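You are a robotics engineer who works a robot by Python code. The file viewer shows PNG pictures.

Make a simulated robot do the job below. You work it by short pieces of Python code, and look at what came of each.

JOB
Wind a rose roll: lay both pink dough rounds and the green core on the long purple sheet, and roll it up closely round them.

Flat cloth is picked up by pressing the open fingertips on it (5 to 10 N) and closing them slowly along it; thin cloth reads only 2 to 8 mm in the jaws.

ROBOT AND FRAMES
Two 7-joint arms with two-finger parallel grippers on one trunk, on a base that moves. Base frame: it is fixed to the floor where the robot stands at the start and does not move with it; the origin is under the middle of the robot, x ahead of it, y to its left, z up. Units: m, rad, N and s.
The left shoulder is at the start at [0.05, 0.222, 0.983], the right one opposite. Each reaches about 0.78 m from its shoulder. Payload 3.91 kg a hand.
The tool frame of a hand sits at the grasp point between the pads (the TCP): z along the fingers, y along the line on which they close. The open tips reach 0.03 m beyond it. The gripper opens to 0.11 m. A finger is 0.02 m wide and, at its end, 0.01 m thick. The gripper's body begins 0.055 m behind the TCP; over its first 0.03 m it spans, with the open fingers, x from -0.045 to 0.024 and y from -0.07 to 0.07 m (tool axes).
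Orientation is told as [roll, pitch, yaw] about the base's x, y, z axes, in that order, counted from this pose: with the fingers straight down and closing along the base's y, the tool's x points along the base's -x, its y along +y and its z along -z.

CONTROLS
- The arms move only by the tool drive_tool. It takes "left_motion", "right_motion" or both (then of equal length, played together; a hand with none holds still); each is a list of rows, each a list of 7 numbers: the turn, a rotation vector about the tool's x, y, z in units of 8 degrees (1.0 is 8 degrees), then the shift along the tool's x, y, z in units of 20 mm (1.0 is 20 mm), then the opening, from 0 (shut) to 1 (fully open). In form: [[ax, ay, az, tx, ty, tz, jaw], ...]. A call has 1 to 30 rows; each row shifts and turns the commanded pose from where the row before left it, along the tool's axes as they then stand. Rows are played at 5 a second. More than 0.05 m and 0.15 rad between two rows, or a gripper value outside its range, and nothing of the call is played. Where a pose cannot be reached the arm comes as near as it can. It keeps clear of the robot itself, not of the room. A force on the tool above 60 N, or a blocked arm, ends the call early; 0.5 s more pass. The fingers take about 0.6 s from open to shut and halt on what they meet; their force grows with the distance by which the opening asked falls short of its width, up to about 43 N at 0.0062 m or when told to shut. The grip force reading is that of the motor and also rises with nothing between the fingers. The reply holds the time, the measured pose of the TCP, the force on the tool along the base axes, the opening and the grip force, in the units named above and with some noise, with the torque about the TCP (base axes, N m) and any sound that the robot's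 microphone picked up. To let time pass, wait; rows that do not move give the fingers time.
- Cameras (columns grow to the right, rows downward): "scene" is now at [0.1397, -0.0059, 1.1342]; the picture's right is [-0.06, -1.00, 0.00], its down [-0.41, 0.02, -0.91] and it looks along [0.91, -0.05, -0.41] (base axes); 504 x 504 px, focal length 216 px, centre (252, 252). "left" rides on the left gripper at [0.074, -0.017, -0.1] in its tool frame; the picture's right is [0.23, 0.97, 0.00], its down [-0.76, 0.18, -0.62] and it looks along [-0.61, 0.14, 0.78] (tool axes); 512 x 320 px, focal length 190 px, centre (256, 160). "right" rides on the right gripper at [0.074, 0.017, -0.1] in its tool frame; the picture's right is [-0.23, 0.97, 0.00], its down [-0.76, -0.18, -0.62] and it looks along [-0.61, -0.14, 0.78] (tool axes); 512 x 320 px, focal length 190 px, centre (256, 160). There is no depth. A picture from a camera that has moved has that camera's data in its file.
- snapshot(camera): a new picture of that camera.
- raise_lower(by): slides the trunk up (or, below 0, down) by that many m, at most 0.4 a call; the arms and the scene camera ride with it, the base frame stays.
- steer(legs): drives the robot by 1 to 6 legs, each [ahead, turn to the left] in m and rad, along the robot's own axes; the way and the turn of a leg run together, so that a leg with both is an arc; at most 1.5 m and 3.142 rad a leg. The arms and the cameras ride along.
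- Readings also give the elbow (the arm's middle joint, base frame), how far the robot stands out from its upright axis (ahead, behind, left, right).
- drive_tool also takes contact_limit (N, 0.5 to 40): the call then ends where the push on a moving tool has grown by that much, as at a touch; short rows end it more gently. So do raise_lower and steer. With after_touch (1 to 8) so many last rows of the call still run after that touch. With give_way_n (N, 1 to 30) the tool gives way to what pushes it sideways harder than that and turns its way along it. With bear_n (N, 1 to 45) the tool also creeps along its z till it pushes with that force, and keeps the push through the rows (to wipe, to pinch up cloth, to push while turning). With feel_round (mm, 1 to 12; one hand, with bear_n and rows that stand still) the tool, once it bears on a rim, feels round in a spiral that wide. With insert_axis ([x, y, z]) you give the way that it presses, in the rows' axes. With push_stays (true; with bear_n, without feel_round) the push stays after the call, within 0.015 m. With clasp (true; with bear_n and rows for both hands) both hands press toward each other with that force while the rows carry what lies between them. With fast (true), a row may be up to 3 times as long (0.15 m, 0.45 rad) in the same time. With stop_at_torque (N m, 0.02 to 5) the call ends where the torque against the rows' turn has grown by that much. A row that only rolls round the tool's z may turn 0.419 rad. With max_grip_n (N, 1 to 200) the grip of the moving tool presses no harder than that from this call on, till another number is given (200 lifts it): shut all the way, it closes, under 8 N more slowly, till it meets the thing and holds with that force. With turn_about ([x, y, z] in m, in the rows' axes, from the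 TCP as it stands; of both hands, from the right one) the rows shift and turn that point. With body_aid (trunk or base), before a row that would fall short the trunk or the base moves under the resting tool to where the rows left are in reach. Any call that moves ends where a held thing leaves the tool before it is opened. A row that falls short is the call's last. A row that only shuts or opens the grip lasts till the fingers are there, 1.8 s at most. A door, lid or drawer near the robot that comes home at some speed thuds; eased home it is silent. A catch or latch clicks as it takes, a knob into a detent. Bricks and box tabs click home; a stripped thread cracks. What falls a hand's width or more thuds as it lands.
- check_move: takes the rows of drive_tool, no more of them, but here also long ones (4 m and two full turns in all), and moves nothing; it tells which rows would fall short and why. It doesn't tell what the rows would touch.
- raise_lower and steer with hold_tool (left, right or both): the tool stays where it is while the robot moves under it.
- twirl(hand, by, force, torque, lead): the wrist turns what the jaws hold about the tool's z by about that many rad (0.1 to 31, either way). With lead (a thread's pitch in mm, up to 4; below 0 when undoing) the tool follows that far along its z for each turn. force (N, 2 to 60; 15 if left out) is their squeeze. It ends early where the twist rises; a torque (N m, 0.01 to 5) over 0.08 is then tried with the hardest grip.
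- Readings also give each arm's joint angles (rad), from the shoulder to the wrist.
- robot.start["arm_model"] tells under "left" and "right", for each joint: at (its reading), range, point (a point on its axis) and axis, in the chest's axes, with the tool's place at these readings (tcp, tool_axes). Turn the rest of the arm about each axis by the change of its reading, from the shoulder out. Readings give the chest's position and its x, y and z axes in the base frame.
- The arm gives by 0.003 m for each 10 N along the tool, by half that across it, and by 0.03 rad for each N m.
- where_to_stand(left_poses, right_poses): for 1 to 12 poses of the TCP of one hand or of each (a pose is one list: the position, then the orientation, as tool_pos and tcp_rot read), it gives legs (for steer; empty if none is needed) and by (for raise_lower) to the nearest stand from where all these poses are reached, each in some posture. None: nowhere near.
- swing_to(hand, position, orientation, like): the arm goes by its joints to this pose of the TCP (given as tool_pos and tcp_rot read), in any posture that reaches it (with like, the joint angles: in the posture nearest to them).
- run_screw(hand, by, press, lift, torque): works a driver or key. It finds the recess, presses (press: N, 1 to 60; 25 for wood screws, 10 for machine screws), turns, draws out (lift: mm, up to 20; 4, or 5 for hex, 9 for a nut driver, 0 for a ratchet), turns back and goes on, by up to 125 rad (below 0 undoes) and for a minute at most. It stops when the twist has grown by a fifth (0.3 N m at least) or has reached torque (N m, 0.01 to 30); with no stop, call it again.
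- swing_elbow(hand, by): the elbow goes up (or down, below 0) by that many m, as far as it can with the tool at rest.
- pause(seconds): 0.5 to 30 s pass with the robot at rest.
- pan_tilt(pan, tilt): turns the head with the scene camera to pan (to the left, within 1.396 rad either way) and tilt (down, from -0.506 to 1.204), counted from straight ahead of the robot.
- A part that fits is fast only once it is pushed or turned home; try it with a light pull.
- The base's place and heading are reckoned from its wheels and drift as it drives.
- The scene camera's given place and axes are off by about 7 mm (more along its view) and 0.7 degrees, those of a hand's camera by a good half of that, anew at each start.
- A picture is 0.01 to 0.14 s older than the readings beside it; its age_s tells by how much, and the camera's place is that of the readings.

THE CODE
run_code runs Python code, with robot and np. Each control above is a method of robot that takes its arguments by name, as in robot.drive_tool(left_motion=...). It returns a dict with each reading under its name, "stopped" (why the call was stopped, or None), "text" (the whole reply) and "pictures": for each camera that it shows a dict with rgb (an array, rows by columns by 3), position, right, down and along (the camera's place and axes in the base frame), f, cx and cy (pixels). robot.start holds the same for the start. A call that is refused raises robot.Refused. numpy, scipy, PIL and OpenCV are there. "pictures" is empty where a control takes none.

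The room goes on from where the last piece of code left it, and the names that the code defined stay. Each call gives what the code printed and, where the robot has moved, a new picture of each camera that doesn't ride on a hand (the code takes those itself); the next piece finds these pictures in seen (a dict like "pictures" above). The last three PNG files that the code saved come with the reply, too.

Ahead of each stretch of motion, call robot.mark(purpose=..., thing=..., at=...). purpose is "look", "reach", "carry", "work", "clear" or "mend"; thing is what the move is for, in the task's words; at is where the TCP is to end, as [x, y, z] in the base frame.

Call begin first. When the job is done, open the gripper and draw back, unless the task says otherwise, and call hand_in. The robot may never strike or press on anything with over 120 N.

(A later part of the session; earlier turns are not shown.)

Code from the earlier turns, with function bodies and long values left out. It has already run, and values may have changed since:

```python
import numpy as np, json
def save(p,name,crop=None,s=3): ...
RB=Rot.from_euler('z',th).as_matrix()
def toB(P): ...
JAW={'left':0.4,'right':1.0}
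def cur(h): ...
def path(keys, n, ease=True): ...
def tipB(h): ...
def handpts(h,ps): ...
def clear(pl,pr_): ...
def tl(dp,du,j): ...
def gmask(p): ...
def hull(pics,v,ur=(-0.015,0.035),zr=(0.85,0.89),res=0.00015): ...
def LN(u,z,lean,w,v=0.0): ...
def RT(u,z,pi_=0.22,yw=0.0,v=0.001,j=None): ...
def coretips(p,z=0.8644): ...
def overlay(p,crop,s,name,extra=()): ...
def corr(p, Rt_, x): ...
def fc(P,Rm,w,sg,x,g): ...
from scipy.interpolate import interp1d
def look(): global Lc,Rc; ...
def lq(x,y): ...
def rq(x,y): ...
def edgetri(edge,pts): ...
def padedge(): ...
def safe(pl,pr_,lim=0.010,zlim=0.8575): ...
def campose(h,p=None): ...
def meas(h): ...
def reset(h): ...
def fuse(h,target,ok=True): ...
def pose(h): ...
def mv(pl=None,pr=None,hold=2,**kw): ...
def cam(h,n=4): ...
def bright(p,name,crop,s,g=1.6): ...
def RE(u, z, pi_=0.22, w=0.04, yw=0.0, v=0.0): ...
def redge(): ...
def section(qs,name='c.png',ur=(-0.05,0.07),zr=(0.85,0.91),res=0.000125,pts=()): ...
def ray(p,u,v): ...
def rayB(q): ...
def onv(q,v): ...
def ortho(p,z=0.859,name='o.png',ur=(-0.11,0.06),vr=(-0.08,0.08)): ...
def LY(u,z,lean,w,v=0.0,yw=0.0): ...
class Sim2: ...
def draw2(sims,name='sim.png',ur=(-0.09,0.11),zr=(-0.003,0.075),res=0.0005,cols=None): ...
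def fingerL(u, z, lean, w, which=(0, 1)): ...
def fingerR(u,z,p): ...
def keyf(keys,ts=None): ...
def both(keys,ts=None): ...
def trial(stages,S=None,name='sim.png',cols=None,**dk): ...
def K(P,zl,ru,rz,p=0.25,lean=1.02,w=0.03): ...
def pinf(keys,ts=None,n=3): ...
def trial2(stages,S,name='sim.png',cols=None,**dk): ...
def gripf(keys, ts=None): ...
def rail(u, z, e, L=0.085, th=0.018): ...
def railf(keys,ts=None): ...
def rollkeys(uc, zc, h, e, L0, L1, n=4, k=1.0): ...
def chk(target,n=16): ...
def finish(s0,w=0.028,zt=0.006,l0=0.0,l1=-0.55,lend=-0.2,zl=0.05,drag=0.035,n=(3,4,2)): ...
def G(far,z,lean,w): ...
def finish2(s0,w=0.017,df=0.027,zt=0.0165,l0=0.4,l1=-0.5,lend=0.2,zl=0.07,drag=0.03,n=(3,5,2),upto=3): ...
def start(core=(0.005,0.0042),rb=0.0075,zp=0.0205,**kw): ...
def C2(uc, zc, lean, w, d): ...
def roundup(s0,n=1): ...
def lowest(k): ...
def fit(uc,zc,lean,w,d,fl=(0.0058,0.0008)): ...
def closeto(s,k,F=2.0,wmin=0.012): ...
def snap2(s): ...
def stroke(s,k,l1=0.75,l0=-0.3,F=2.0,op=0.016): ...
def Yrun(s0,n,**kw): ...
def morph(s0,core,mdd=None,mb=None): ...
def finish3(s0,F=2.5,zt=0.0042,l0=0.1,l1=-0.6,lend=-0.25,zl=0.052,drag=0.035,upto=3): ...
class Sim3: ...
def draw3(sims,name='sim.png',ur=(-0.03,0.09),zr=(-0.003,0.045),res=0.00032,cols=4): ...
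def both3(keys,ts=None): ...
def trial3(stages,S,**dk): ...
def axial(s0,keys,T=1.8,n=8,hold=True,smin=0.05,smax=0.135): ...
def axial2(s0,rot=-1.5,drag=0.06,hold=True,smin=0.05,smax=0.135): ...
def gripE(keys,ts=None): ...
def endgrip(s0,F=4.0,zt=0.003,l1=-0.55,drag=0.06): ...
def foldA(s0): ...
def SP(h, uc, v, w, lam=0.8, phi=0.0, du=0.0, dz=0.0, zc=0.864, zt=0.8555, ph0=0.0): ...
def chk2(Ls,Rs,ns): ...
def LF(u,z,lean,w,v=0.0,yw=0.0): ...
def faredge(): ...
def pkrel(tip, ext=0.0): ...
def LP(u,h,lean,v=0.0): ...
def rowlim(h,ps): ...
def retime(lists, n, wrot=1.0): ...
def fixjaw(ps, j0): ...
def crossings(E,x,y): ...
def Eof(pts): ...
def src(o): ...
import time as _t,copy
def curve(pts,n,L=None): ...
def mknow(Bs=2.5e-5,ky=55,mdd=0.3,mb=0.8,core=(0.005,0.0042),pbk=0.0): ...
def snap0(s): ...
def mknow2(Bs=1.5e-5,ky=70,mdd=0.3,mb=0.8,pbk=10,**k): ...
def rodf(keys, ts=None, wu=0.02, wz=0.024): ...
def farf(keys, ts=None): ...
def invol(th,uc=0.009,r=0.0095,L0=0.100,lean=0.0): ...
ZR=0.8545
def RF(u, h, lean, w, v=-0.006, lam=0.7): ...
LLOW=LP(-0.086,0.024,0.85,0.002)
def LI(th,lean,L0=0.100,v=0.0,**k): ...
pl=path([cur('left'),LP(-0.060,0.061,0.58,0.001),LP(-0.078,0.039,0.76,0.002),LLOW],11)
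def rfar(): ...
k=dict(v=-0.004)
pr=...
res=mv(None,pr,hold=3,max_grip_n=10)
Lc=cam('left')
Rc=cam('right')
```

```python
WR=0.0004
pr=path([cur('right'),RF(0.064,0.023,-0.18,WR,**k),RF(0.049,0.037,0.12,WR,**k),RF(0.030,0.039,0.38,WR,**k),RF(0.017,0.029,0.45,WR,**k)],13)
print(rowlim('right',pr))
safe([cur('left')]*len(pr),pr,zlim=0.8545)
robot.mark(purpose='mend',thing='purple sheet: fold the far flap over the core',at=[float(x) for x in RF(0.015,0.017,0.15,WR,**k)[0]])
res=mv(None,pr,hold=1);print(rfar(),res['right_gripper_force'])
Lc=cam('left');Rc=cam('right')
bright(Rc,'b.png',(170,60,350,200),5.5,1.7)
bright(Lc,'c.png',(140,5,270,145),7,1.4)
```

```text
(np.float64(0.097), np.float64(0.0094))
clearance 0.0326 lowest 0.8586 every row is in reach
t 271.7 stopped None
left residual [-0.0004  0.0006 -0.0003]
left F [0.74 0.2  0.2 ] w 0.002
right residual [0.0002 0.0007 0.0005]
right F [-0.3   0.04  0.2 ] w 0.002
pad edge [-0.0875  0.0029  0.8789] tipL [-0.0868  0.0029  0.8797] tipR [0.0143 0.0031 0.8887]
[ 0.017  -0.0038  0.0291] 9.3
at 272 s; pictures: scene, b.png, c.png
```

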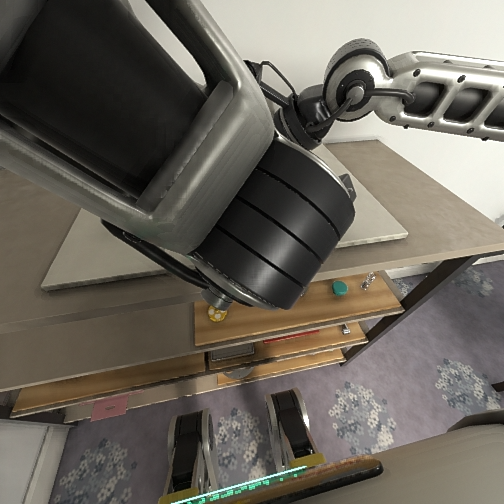

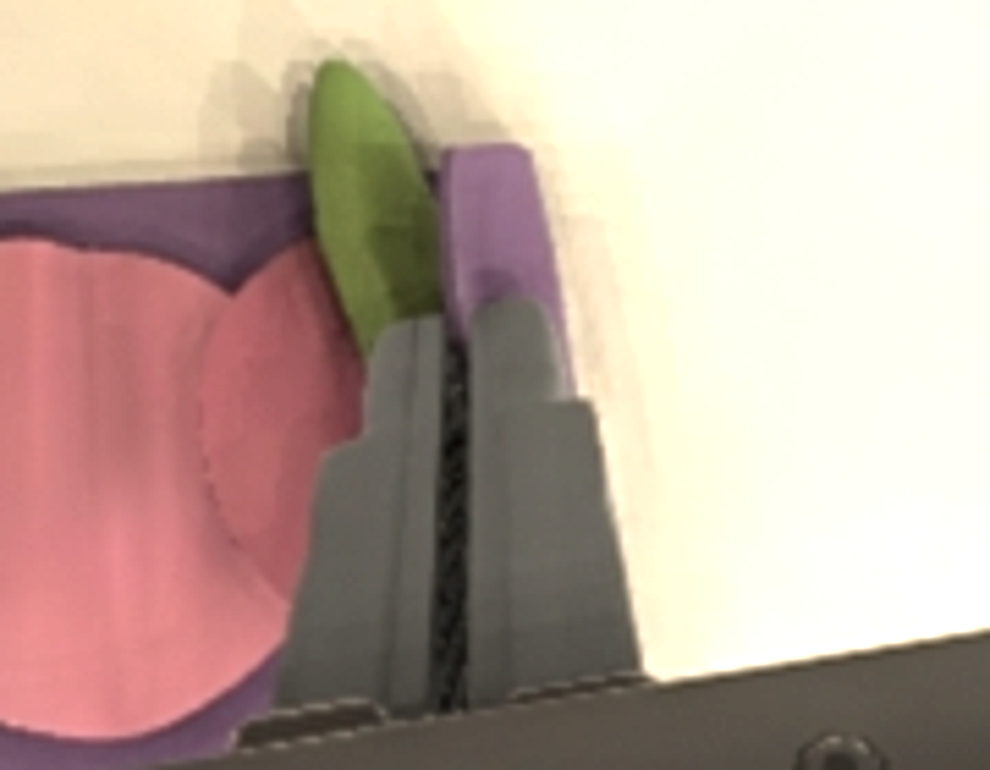

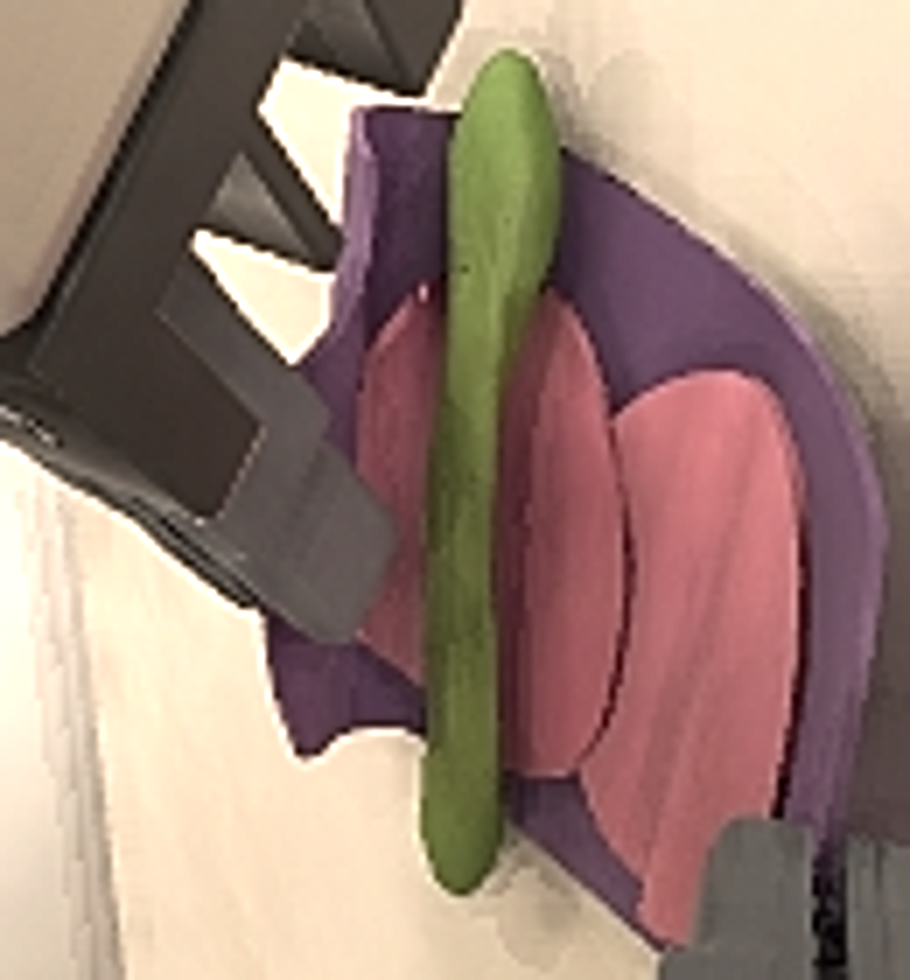

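```python
pr=[RF(0.0158,0.0258,0.38,WR,**k),RF(0.0148,0.0225,0.30,WR,**k),RF(0.0142,0.020,0.22,WR,**k),RF(0.014,0.0183,0.16,WR,**k),RF(0.014,0.017,0.12,WR,**k),RF(0.014,0.016,0.10,WR,**k),RF(0.014,0.0152,0.08,WR,**k),RF(0.014,0.0145,0.06,WR,**k)]
res=mv(None,pr,hold=3,contact_limit=2.0);print(rfar(),res['right_gripper_force'])
Lc=cam('left');Rc=cam('right')
bright(Rc,'b.png',(170,60,350,200),5.5,1.4)
bright(Lc,'c.png',(140,5,270,145),7,1.4)
```

```text
t 274.1 stopped None
left residual [-0.0003  0.0004  0.    ]
left F [ 0.02 -0.34 -0.1 ] w 0.002
right residual [ 0.0007 -0.0006  0.0009]
right F [0.15 0.46 0.32] w 0.002
pad edge [-0.0876  0.003   0.8789] tipL [-0.0869  0.003   0.8796] tipR [0.0137 0.0027 0.8751]
[ 0.0143 -0.0042  0.0148] 9.6
at 274 s; pictures: scene, b.png, c.png
```

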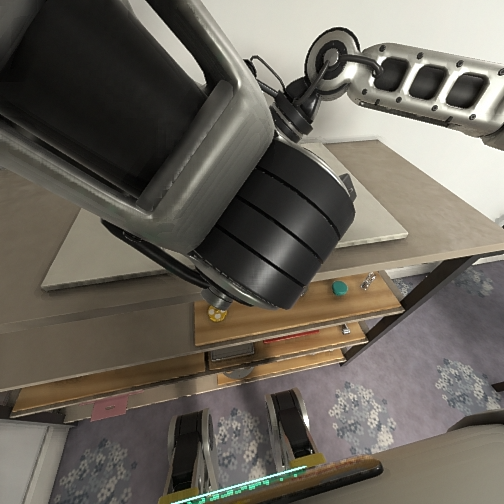

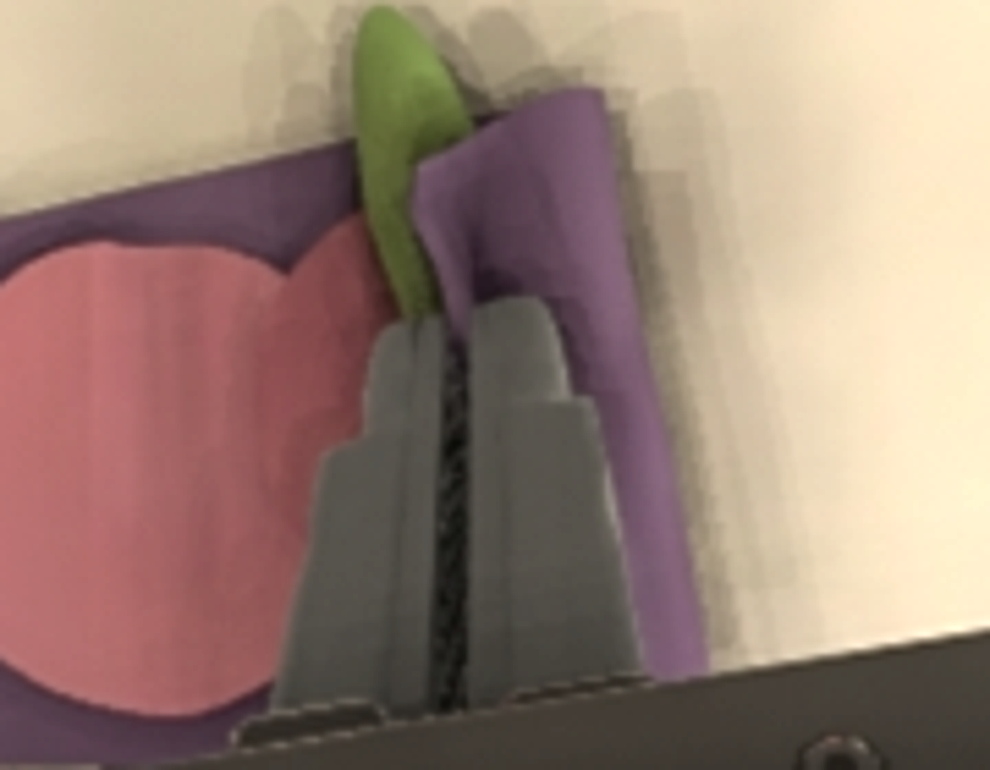

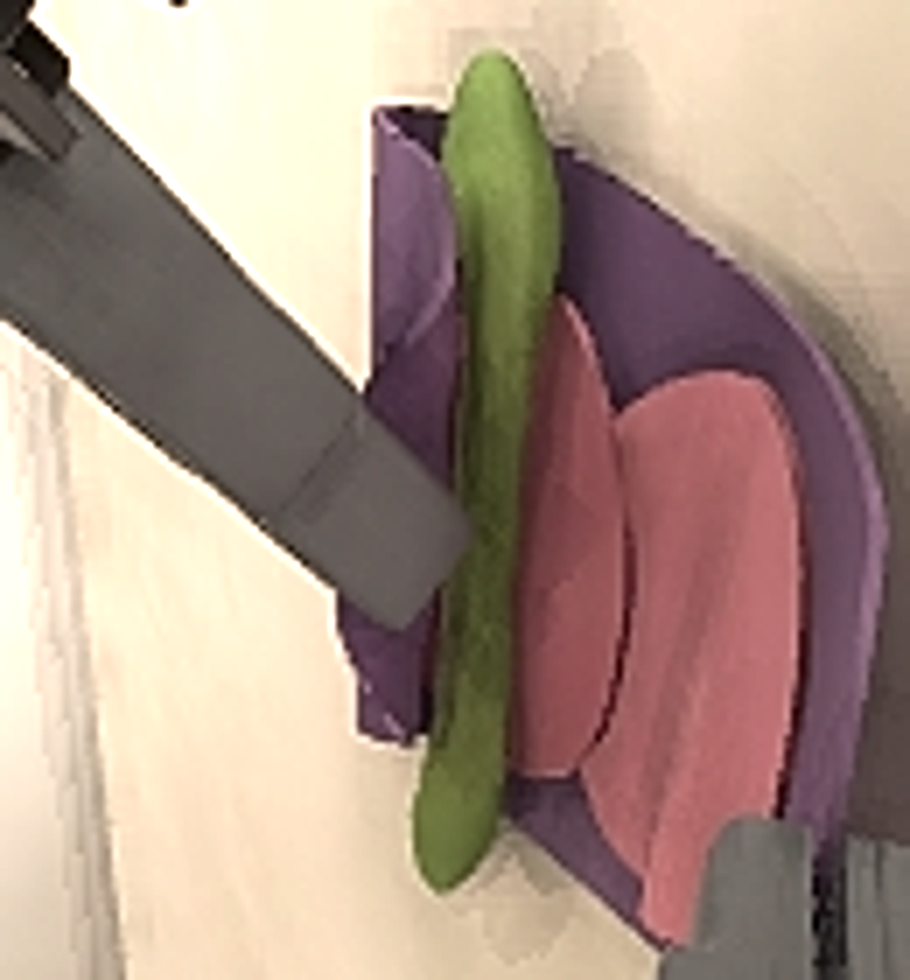

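```python
ortho(Rc,0.865,'a.png',ur=(-0.04,0.07),vr=(-0.08,0.08))
print(toB(Rc['position']))
```

```text
[ 0.022  -0.0267  1.0215]
at 274 s; pictures: a.png
```

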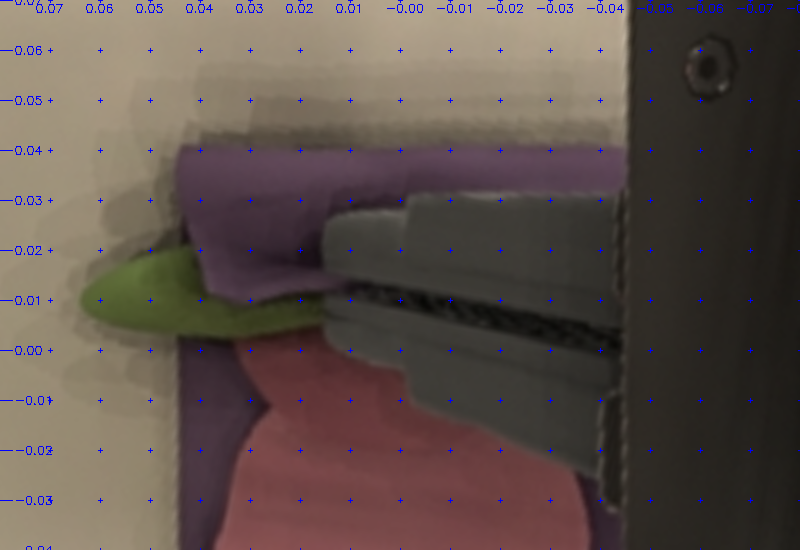

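```python
pr=[RF(0.0135,0.0137,-0.02,WR,**k),RF(0.0132,0.0131,-0.10,WR,**k),RF(0.013,0.0131,-0.17,WR,**k)]
res=mv(None,pr,hold=2,contact_limit=2.5);print(rfar())
```

```text
t 275.3 stopped None
left residual [-0.0003  0.0002  0.0001]
left F [ 0.22 -0.15 -0.39] w 0.002
right residual [-0.0001  0.0007  0.0001]
right F [-0.01 -0.18  2.18] w 0.002
pad edge [-0.0877  0.003   0.8789] tipL [-0.087   0.003   0.8797] tipR [0.0137 0.0031 0.8734]
[ 0.0129 -0.0038  0.0131]
at 275 s; pictures: scene
```

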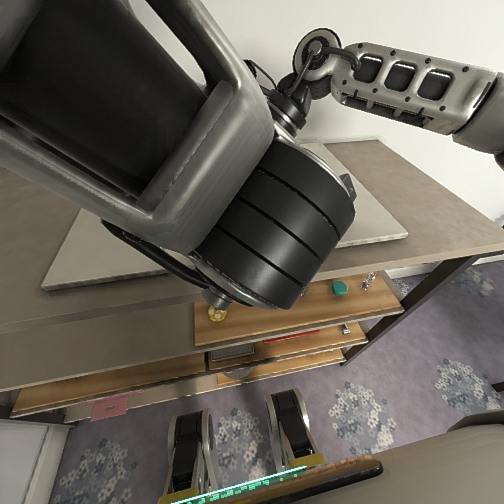

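```python
ws=[0.0055,0.0095,0.0135,0.0175,0.0215,0.0255]
pr=[RF(0.013,h_,l_,w_,**k) for w_,l_,h_ in zip(ws,np.linspace(-0.2,-0.42,6),np.linspace(0.0133,0.0150,6))]
safe([cur('left')]*len(pr),pr,zlim=0.8545)
res=mv(None,pr,hold=2);print(rfar())
Lc=cam('left');Rc=cam('right')
bright(Rc,'b.png',(170,60,350,200),5.5,1.4)
bright(Lc,'c.png',(140,5,270,145),7,1.4)
ortho(Rc,0.867,'a.png',ur=(-0.04,0.07),vr=(-0.08,0.08))
```

```text
clearance 0.0607 lowest 0.8648 every row is in reach
t 277.0 stopped None
left residual [-0.0001  0.0003  0.    ]
left F [ 0.15 -0.44  0.18] w 0.002
right residual [ 0.001   0.0001 -0.0008]
right F [-0.09 -0.13  0.64] w 0.026
pad edge [-0.0877  0.0031  0.8789] tipL [-0.0871  0.0031  0.8797] tipR [0.004  0.0029 0.8798]
[ 0.0133 -0.004   0.0148]
at 277 s; pictures: scene, b.png, c.png, a.png
```

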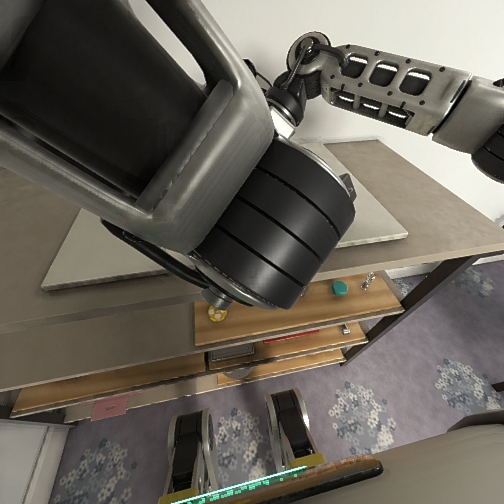

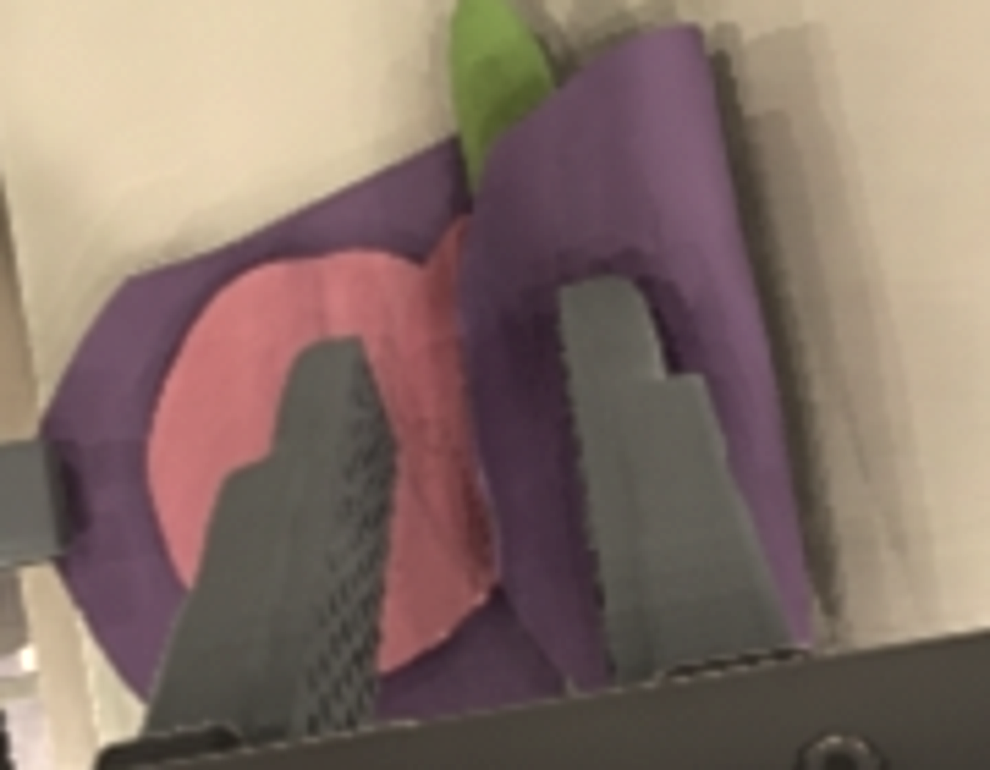

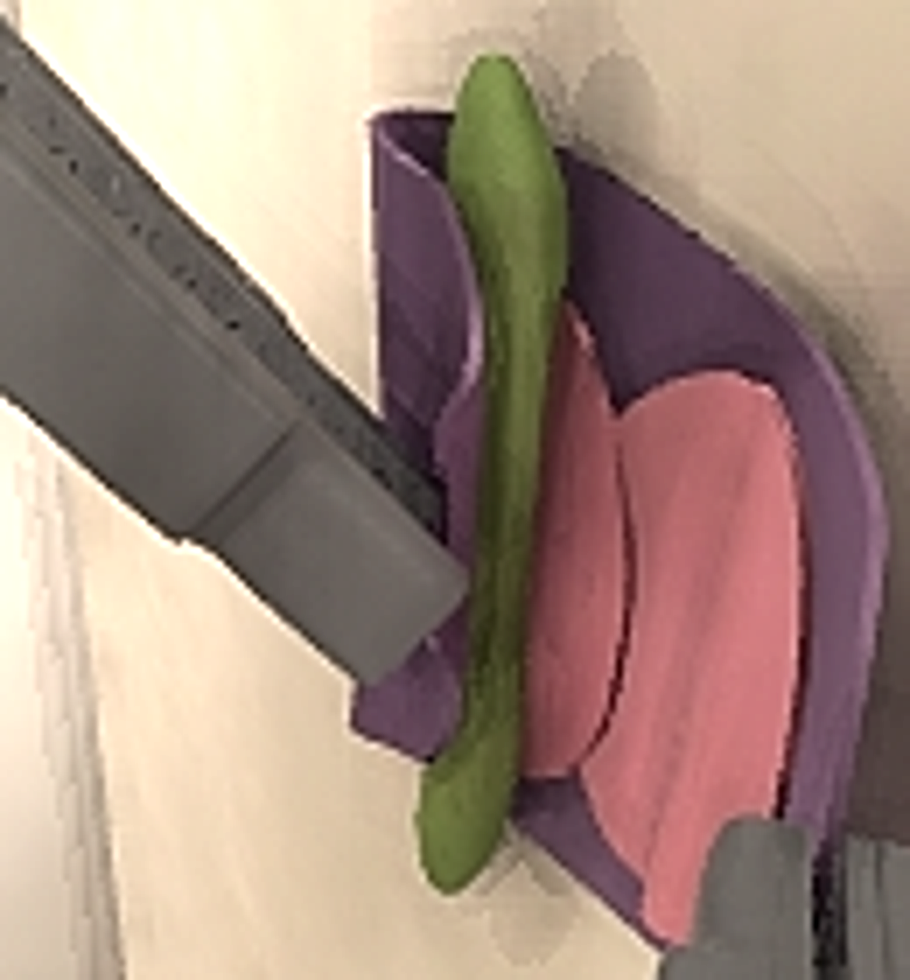

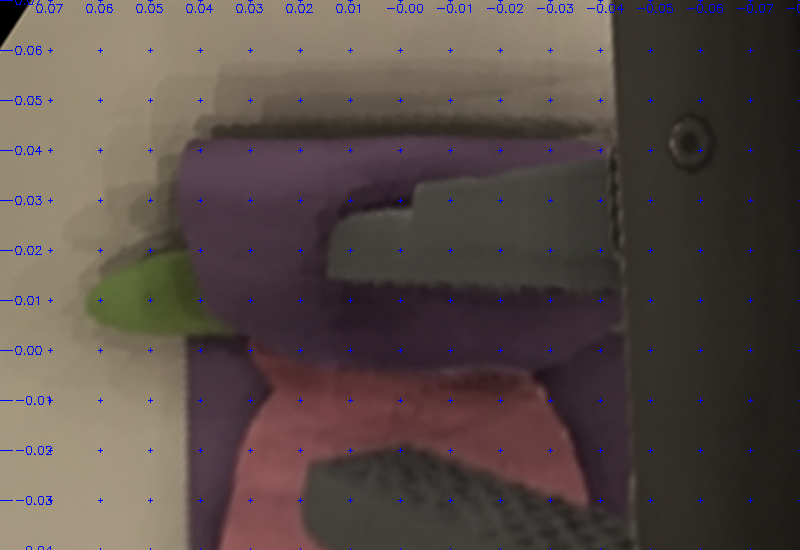

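```python
def E2(pts,o,s):
    LE=np.array([(o[0]+x/s,o[1]+y/s) for x,y in pts]);return interp1d(np.arange(len(LE)),LE,axis=0)(np.linspace(0,len(LE)-1,400))
EH=E2([(378,120),(390,145),(440,190),(468,250),(480,330),(468,390),(440,435),(437,480),(440,540),(432,640),(455,680),(460,720),(440,758)],(140,5),7)
for x,y in [(565,680),(525,625),(500,580),(497,540),(483,490),(470,420),(462,330),(468,230),(490,160),(555,90)]:
    print((x,y),[tuple((c_-[0,0,ZR]).round(4).tolist()) for c_ in crossings(EH,170+x/5.5,60+y/5.5)])
print(coretips(Lc,0.863))
bright(Lc,'c.png',(180,10,240,125),9,1.7)
```

```text
(565, 680) [(0.0077, -0.0416, 0.0197)]
(525, 625) [(0.003, -0.0329, 0.0199)]
(500, 580) [(0.0015, -0.0258, 0.0221)]
(497, 540) [(0.0035, -0.0202, 0.0242)]
(483, 490) [(0.003, -0.0129, 0.0248)]
(470, 420) [(0.0026, -0.0027, 0.0241)]
(462, 330) [(0.0038, 0.0103, 0.0237)]
(468, 230) [(0.0045, 0.0259, 0.018)]
(490, 160) [(0.01, 0.0344, 0.0173)]
(555, 90) []
[array([ 0.0211, -0.0588]), array([0.021 , 0.0633])]
at 277 s; pictures: c.png
```

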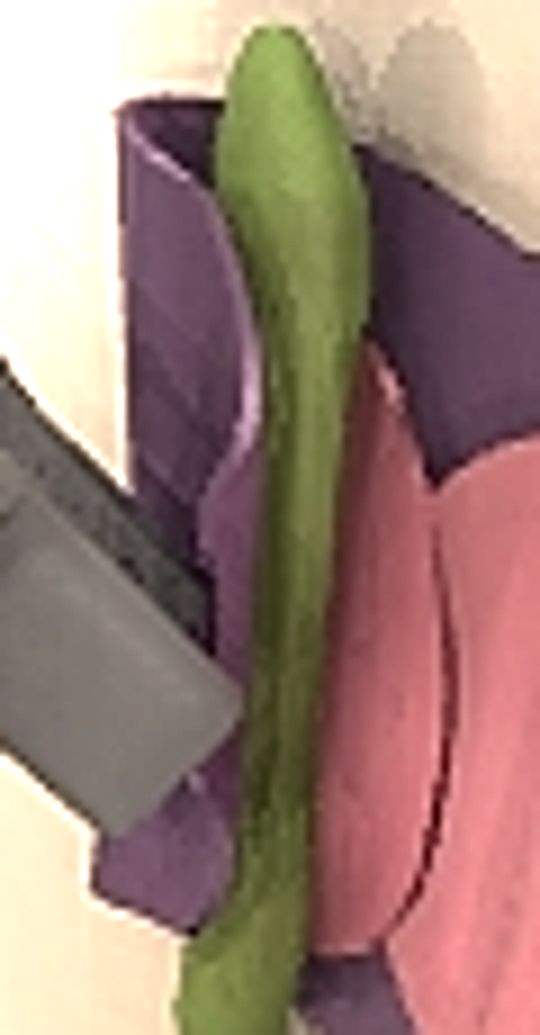

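```python
pr=[RF(u_,h_,l_,0.0255,**k) for u_,h_,l_ in [(0.0115,0.0152,-0.40),(0.0095,0.0160,-0.36),(0.0075,0.0172,-0.32),(0.006,0.0185,-0.28),(0.005,0.0192,-0.25)]]
res=mv(None,pr,hold=2);print(rfar())
Lc=cam('left');Rc=cam('right')
bright(Rc,'b.png',(170,60,350,200),5.5,1.4)
bright(Lc,'c.png',(140,5,270,145),7,1.4)
ortho(Rc,0.867,'a.png',ur=(-0.04,0.07),vr=(-0.08,0.08))
```

```text
t 278.5 stopped None
left residual [-0.0001  0.0002 -0.    ]
left F [ 0.02  0.29 -0.3 ] w 0.002
right residual [ 0.0003 -0.0003 -0.0002]
right F [-0.04  0.05  0.24] w 0.0261
pad edge [-0.0878  0.0032  0.8789] tipL [-0.0871  0.0032  0.8797] tipR [-0.0058  0.0028  0.8824]
[ 0.0051 -0.0041  0.0191]
at 279 s; pictures: scene, b.png, c.png, a.png
```

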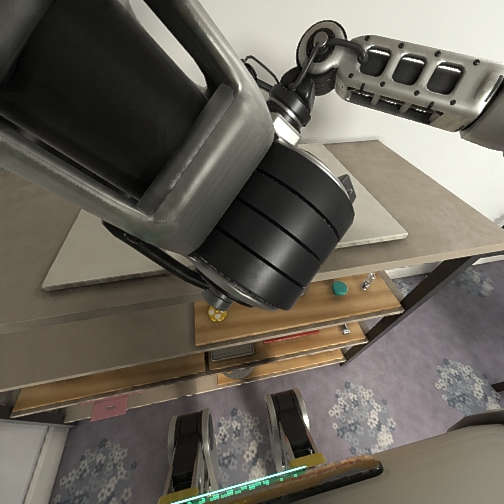

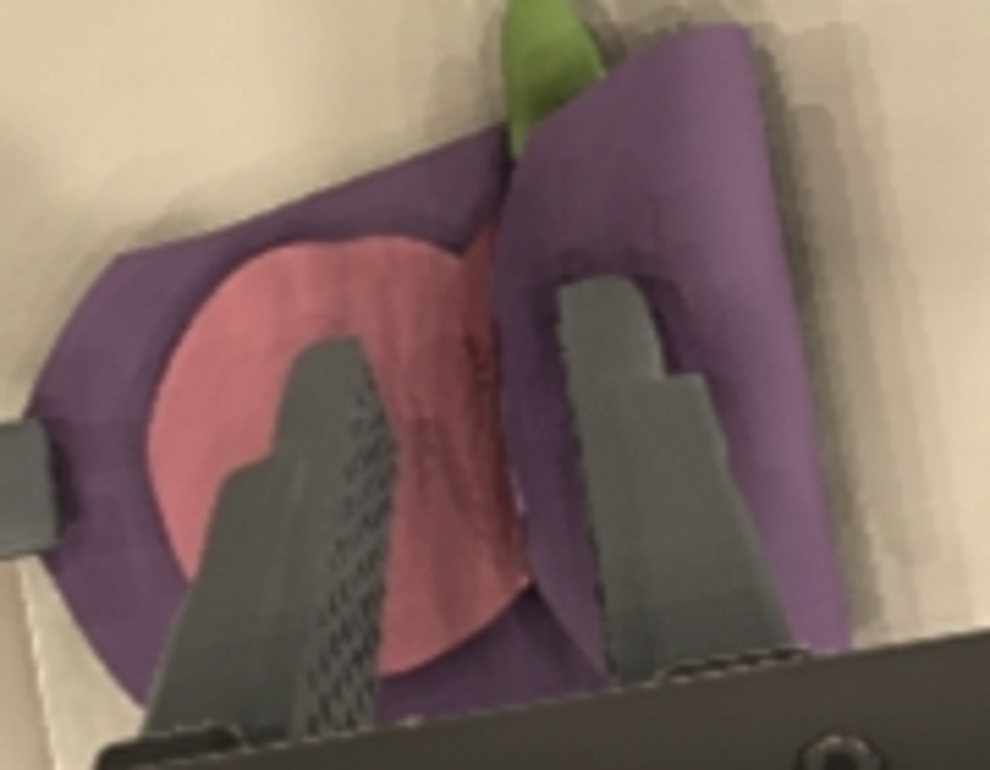

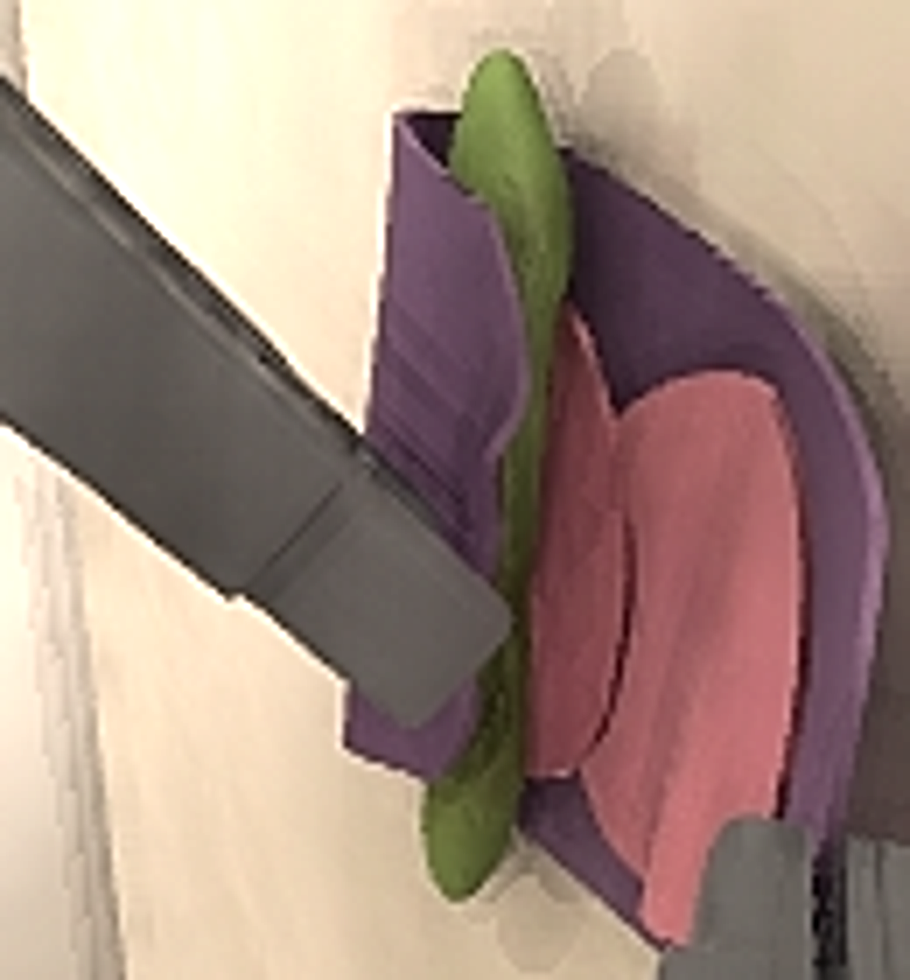

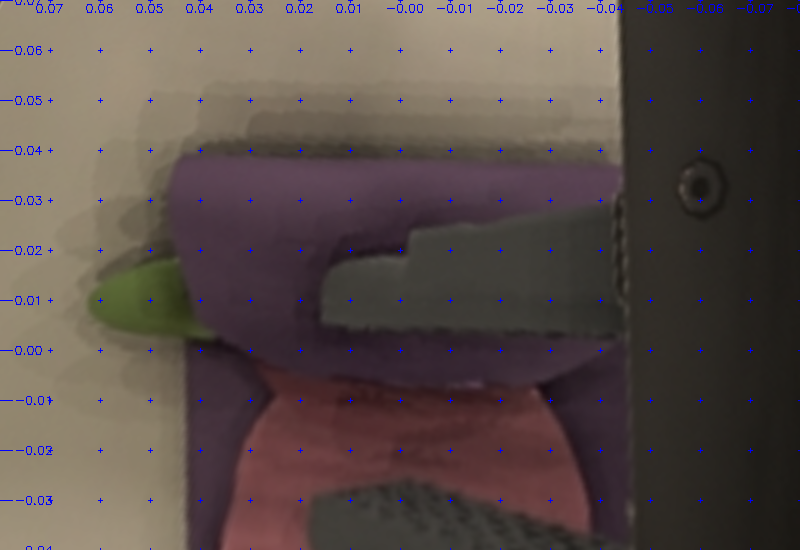

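```python
EH=E2([(400,122),(450,175),(492,210),(515,270),(527,350),(522,410),(495,460),(497,520),(497,580),(478,660),(470,720),(455,760),(432,778)],(140,5),7)
for x,y in [(600,665),(560,625),(535,580),(522,500),(508,430),(497,340),(497,240),(513,170),(545,120)]:
    print((x,y),[tuple((c_-[0,0,ZR]).round(4).tolist()) for c_ in crossings(EH,170+x/5.5,60+y/5.5)])
# top silhouette from the left camera: height for assumed u
for x,y in [(396,130),(385,270),(370,420),(347,700)]:
    o,d=ray(Lc,140+x/7,5+y/7);o=toB(o);d=d@RB
    print([ (o+d*(u-o[0])/d[0]-[0,0,ZR]).round(4).tolist() for u in (0.028,0.032)])
```

```text
(600, 665) [(0.002, -0.041, 0.0158)]
(560, 625) [(-0.0028, -0.0342, 0.0164)]
(535, 580) [(-0.005, -0.0269, 0.0173)]
(522, 500) [(-0.0039, -0.015, 0.0196)]
(508, 430) [(-0.0044, -0.0043, 0.0186)]
(497, 340) [(-0.0033, 0.0091, 0.0195)]
(497, 240) [(-0.0006, 0.0236, 0.019)]
(513, 170) [(0.004, 0.0326, 0.0195)]
(545, 120) [(0.0099, 0.0381, 0.0186)]
[[0.028, -0.0513, 0.0199], [0.032, -0.0508, 0.0178]]
[[0.028, -0.0342, 0.0208], [0.032, -0.0335, 0.0188]]
[[0.028, -0.0139, 0.0224], [0.032, -0.0127, 0.0204]]
[[0.028, 0.0314, 0.0251], [0.032, 0.0335, 0.0231]]
at 279 s; pictures: none, as the robot has not moved
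```

```python
HOLD=(0.005,0.0191,-0.25,0.0255);PL=(-0.087,0.0245,0.85);holdL=pinf([PL]*2)
def mkst(Bs=1.5e-5,ky=70,mdd=0.8,mb=0.8,hook=1.15,pb=0.25,pa=0.7):
    s=Sim2(Bs=Bs,ky=ky,mdd=mdd,mb=mb,core=(0.0075,0.0032))
    Pp=curve([(-0.0915,0.0285),(-0.087,0.0245),(-0.07,0.013),(-0.045,0.004),(-0.02,0.001),(0.0,0.001),(0.015,0.001),(0.026,0.0012),(0.0345,0.004),(0.0372,0.011),(0.034,0.018),(0.027,0.0208),(0.020,0.0188),(0.013,0.0156),(0.005,0.0162),(-0.0045,0.018)],63)
    Pb=curve([(-0.0715,0.0162),(-0.045,0.0059),(-0.02,0.0029),(0.003,0.0029)],26)
    Pa=curve([(-0.016,0.0047),(0.002,0.0047),(0.012,0.0031),(0.024,0.0031),(0.032,0.005),(0.0345,0.011),(0.031,0.0165),(0.024,0.0175),(0.017,0.015)],26)
    s.X=np.r_[Pp,Pb,Pa];s.l0=np.linalg.norm(s.X[s.sg+1]-s.X[s.sg],axis=1);th=s.angles();s.th0=th
    b=s.bn;l=s.l0[0];tp=np.zeros(len(b));d=(62-b)*l;sh=s.id[b]==0
    m=sh&(d>0.019)&(d<0.035);tp[m]=hook/m.sum()
    m=sh&(d>0.008)&(d<0.017);tp[m]=-0.35/m.sum()
    m=sh&(d>0.038)&(d<0.068);tp[m]=np.maximum(th[m],0)*pb
    m=(s.id[b]==2)&(s.X[b,0]>0.02);tp[m]=th[m]*pa
    s.tp=tp;s.c=np.array([0.0142,0.0078,0.05]);snap0(s)
    s.run(farf([HOLD]*2),0.4,1,pin=holdL);return s
M0=[mkst(),mkst(Bs=1.2e-5,ky=100,mdd=0.5,pb=0.15)]
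print(M0[0].l0[:62].sum())
lift=[HOLD,(0.005,0.035,-0.25,0.0255)]
X1=[]
for s0 in M0:
    s=copy.deepcopy(s0);s.run(farf(lift),0.6,2,pin=holdL);s.run(lambda x:[],0.4,1,pin=holdL);X1.append(s)
draw2(X1,cols=5,ur=(-0.04,0.09),zr=(-0.003,0.05),res=0.00043)
```

```text
0.18960475251798023
at 279 s; pictures: sim.png
```

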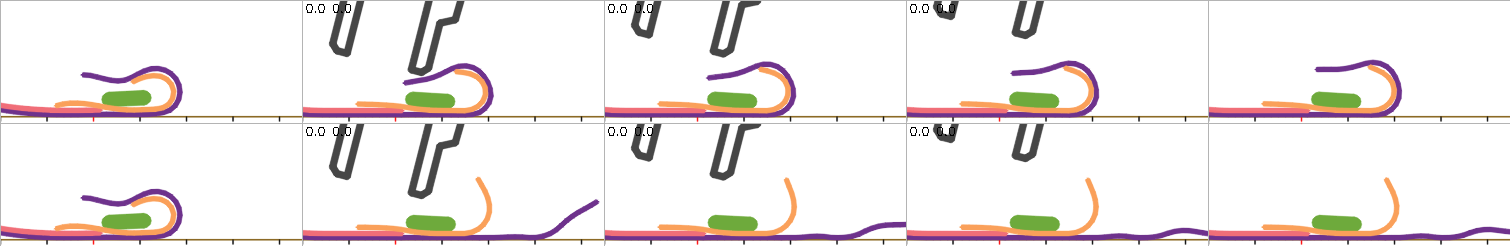

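```python
def nearf(keys,ts=None):
    f=keyf(keys,ts)
    return lambda x:fingerL(*f(x))
def f2n(u,h,l,w): return (u-w*np.cos(l),h-w*np.sin(l),l,w)
def mkst2(core=(0.0075,0.0032),cz=0.0078,**k):
    s=Sim2.__new__(Sim2);r0=Sim2.run;Sim2.run=lambda *a,**b:None
    s=mkst(**k);Sim2.run=r0;s.core=core;s.c[1]=cz;s.snaps=[]
    s.run(farf([(0.005,0.0165,-0.25,0.0255)]*2),0.3,0,pin=holdL);return s
M0=[mkst2(hook=0.9),mkst2(Bs=1.2e-5,ky=100,mdd=0.5,pb=0.2,hook=0.7),mkst2(core=(0.006,0.0045),cz=0.0088,hook=0.7,ky=90)]
s1=[(0.005,0.0165,-0.25,0.0255),(0.008,0.0165,-0.35,0.003)]
s2=[f2n(*s1[-1]),(0.007,0.0125,0.35,0.003)]
s3=[s2[-1],(0.007,0.0135,0.58,0.02),(0.007,0.013,0.4,0.036),(0.007,0.0125,0.03,0.038)]
s5=[(0.045,0.0136,0.03,0.038),(0.039,0.012,-0.05,0.033),(0.034,0.014,-0.35,0.033),(0.030,0.017,-0.5,0.033)]
M1=trial2([(farf(s1),0.3,1,holdL),(nearf(s2),0.4,1,holdL),(nearf(s3),0.8,3,holdL),(farf(s5),0.8,4,holdL),(farf([s5[-1]]*2),0.2,1,holdL)],M0,cols=5,ur=(-0.04,0.09),zr=(-0.003,0.05),res=0.00043)
```

```text
turns [371, 372, 375] time 44
at 279 s; pictures: sim.png
```

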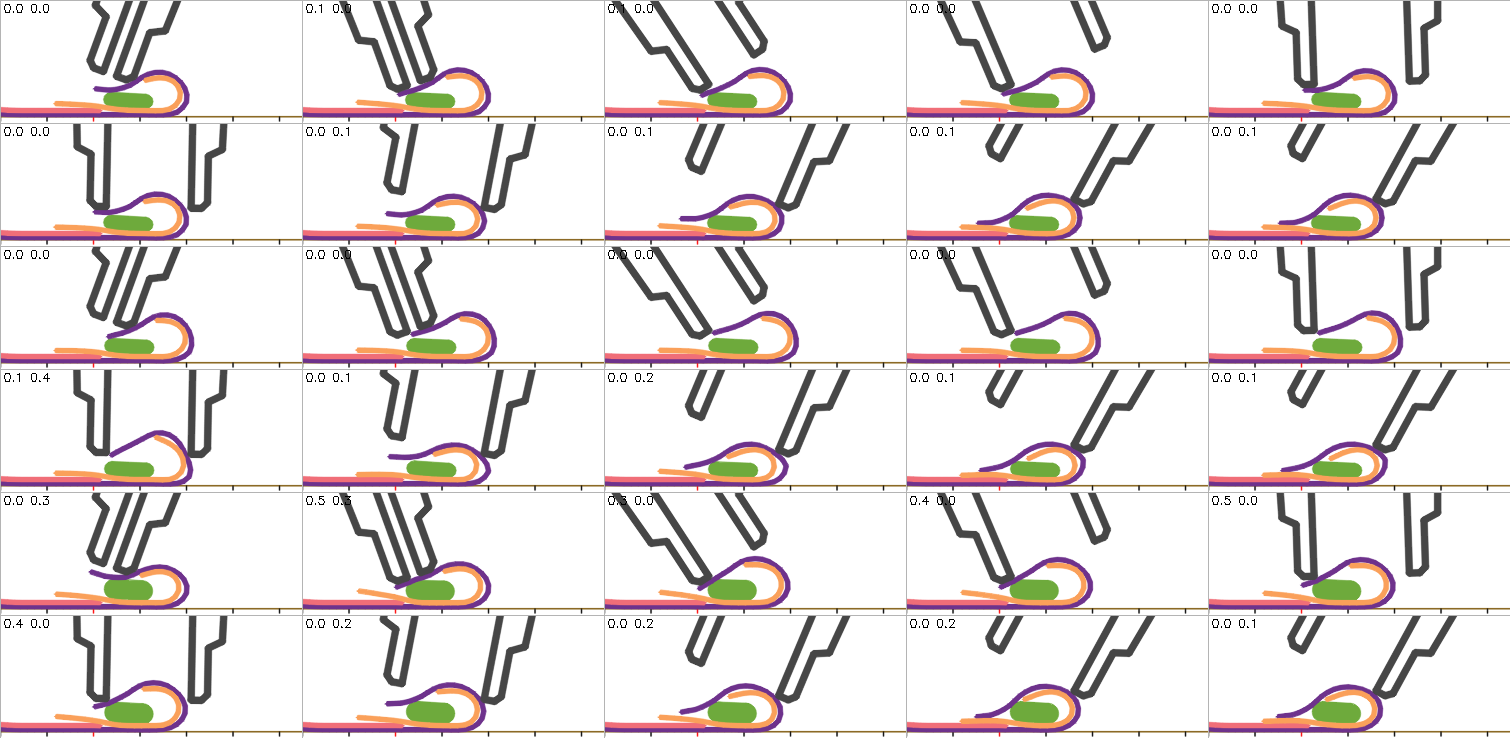

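```python
kk=dict(uc=0.006,L0=0.100)
up=[PL,invol(35,lean=0.8,**kk),invol(60,lean=0.6,**kk),invol(90,lean=0.4,**kk),invol(115,lean=0.2,**kk),invol(135,lean=0.1,**kk)]
bk=[s5[-1],(0.034,0.016,-0.6,0.025),(0.040,0.014,-0.6,0.010),(0.042,0.014,-0.6,0.002),(0.042,0.014,-0.6,0.002),(0.042,0.014,-0.6,0.002)]
dn=[up[-1],invol(160,**kk),invol(184,**kk)]
M2=trial2([(farf(bk),1.5,6,pinf(up)),(None,0.6,3,pinf(dn)),(None,0.3,1,None)],M1,cols=5,ur=(-0.04,0.10),zr=(-0.003,0.055),res=0.00047)
```

```text
turns [517, 523, 377] time 29
at 279 s; pictures: sim.png
```

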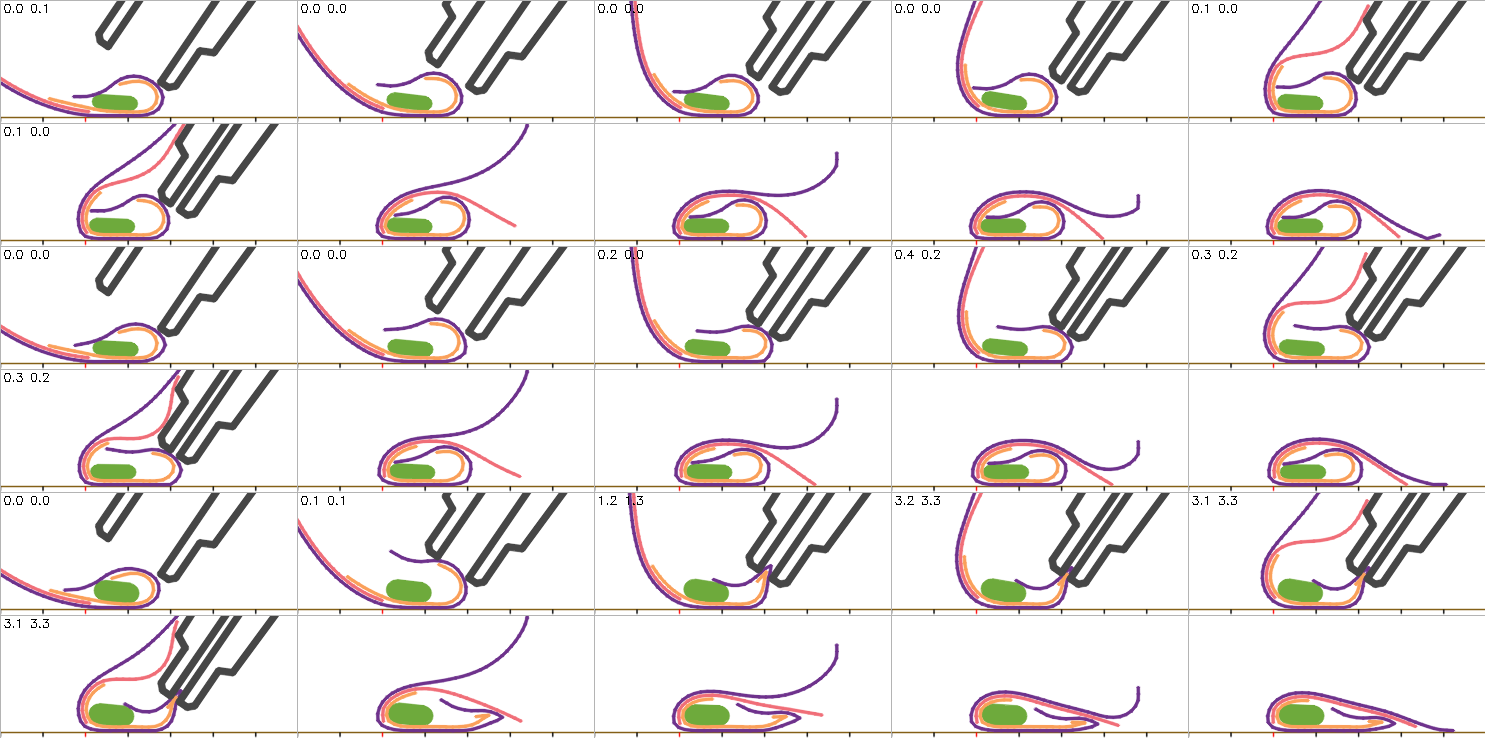

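```python
def RN(u,h,lean,w,v=-0.004,lam=0.7): return RF(u+w*np.cos(lean),h+w*np.sin(lean),lean,w,v,lam)
def rnear():
    p,Rm=pose('right');return (toB(p+Rm@np.array([-0.009,-JAW['right']*0.11/2,0.03]))-[0,0,ZR]).round(4)
pr=[RF(u_,h_,l_,w_,**k) for u_,h_,l_,w_ in [(0.0053,0.0193,-0.33,0.0205),(0.0058,0.0195,-0.38,0.0155),(0.0065,0.0195,-0.38,0.0105),(0.0072,0.0192,-0.36,0.0055),(0.008,0.0186,-0.30,0.001),
    (0.009,0.0170,-0.20,0.001),(0.010,0.0152,-0.10,0.001),(0.0108,0.0135,-0.02,0.001),(0.011,0.0123,0.05,0.001),(0.011,0.0116,0.10,0.001)]]
print(rowlim('right',pr));safe([cur('left')]*len(pr),pr,zlim=0.8545)
res=mv(None,pr,hold=3);print(rfar(),rnear())
Lc=cam('left');Rc=cam('right')
bright(Rc,'b.png',(170,60,350,200),5.5,1.4)
bright(Lc,'c.png',(140,5,270,145),7,1.4)
ortho(Rc,0.867,'a.png',ur=(-0.04,0.07),vr=(-0.08,0.08))
```

```text
(np.float64(0.1), np.float64(0.0051))
clearance 0.05 lowest 0.8644 every row is in reach
t 281.2 stopped None
left residual [-0.      0.0001  0.    ]
left F [ 0.04 -0.12 -0.19] w 0.002
right residual [-0.0001 -0.0001 -0.0001]
right F [-0.64  0.16  2.02] w 0.0016
pad edge [-0.0878  0.0032  0.8789] tipL [-0.0871  0.0032  0.8797] tipR [0.0099 0.0028 0.8718]
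[ 0.011  -0.004   0.0116] [ 0.01   -0.004   0.0115]
at 281 s; pictures: scene, b.png, c.png, a.png
```

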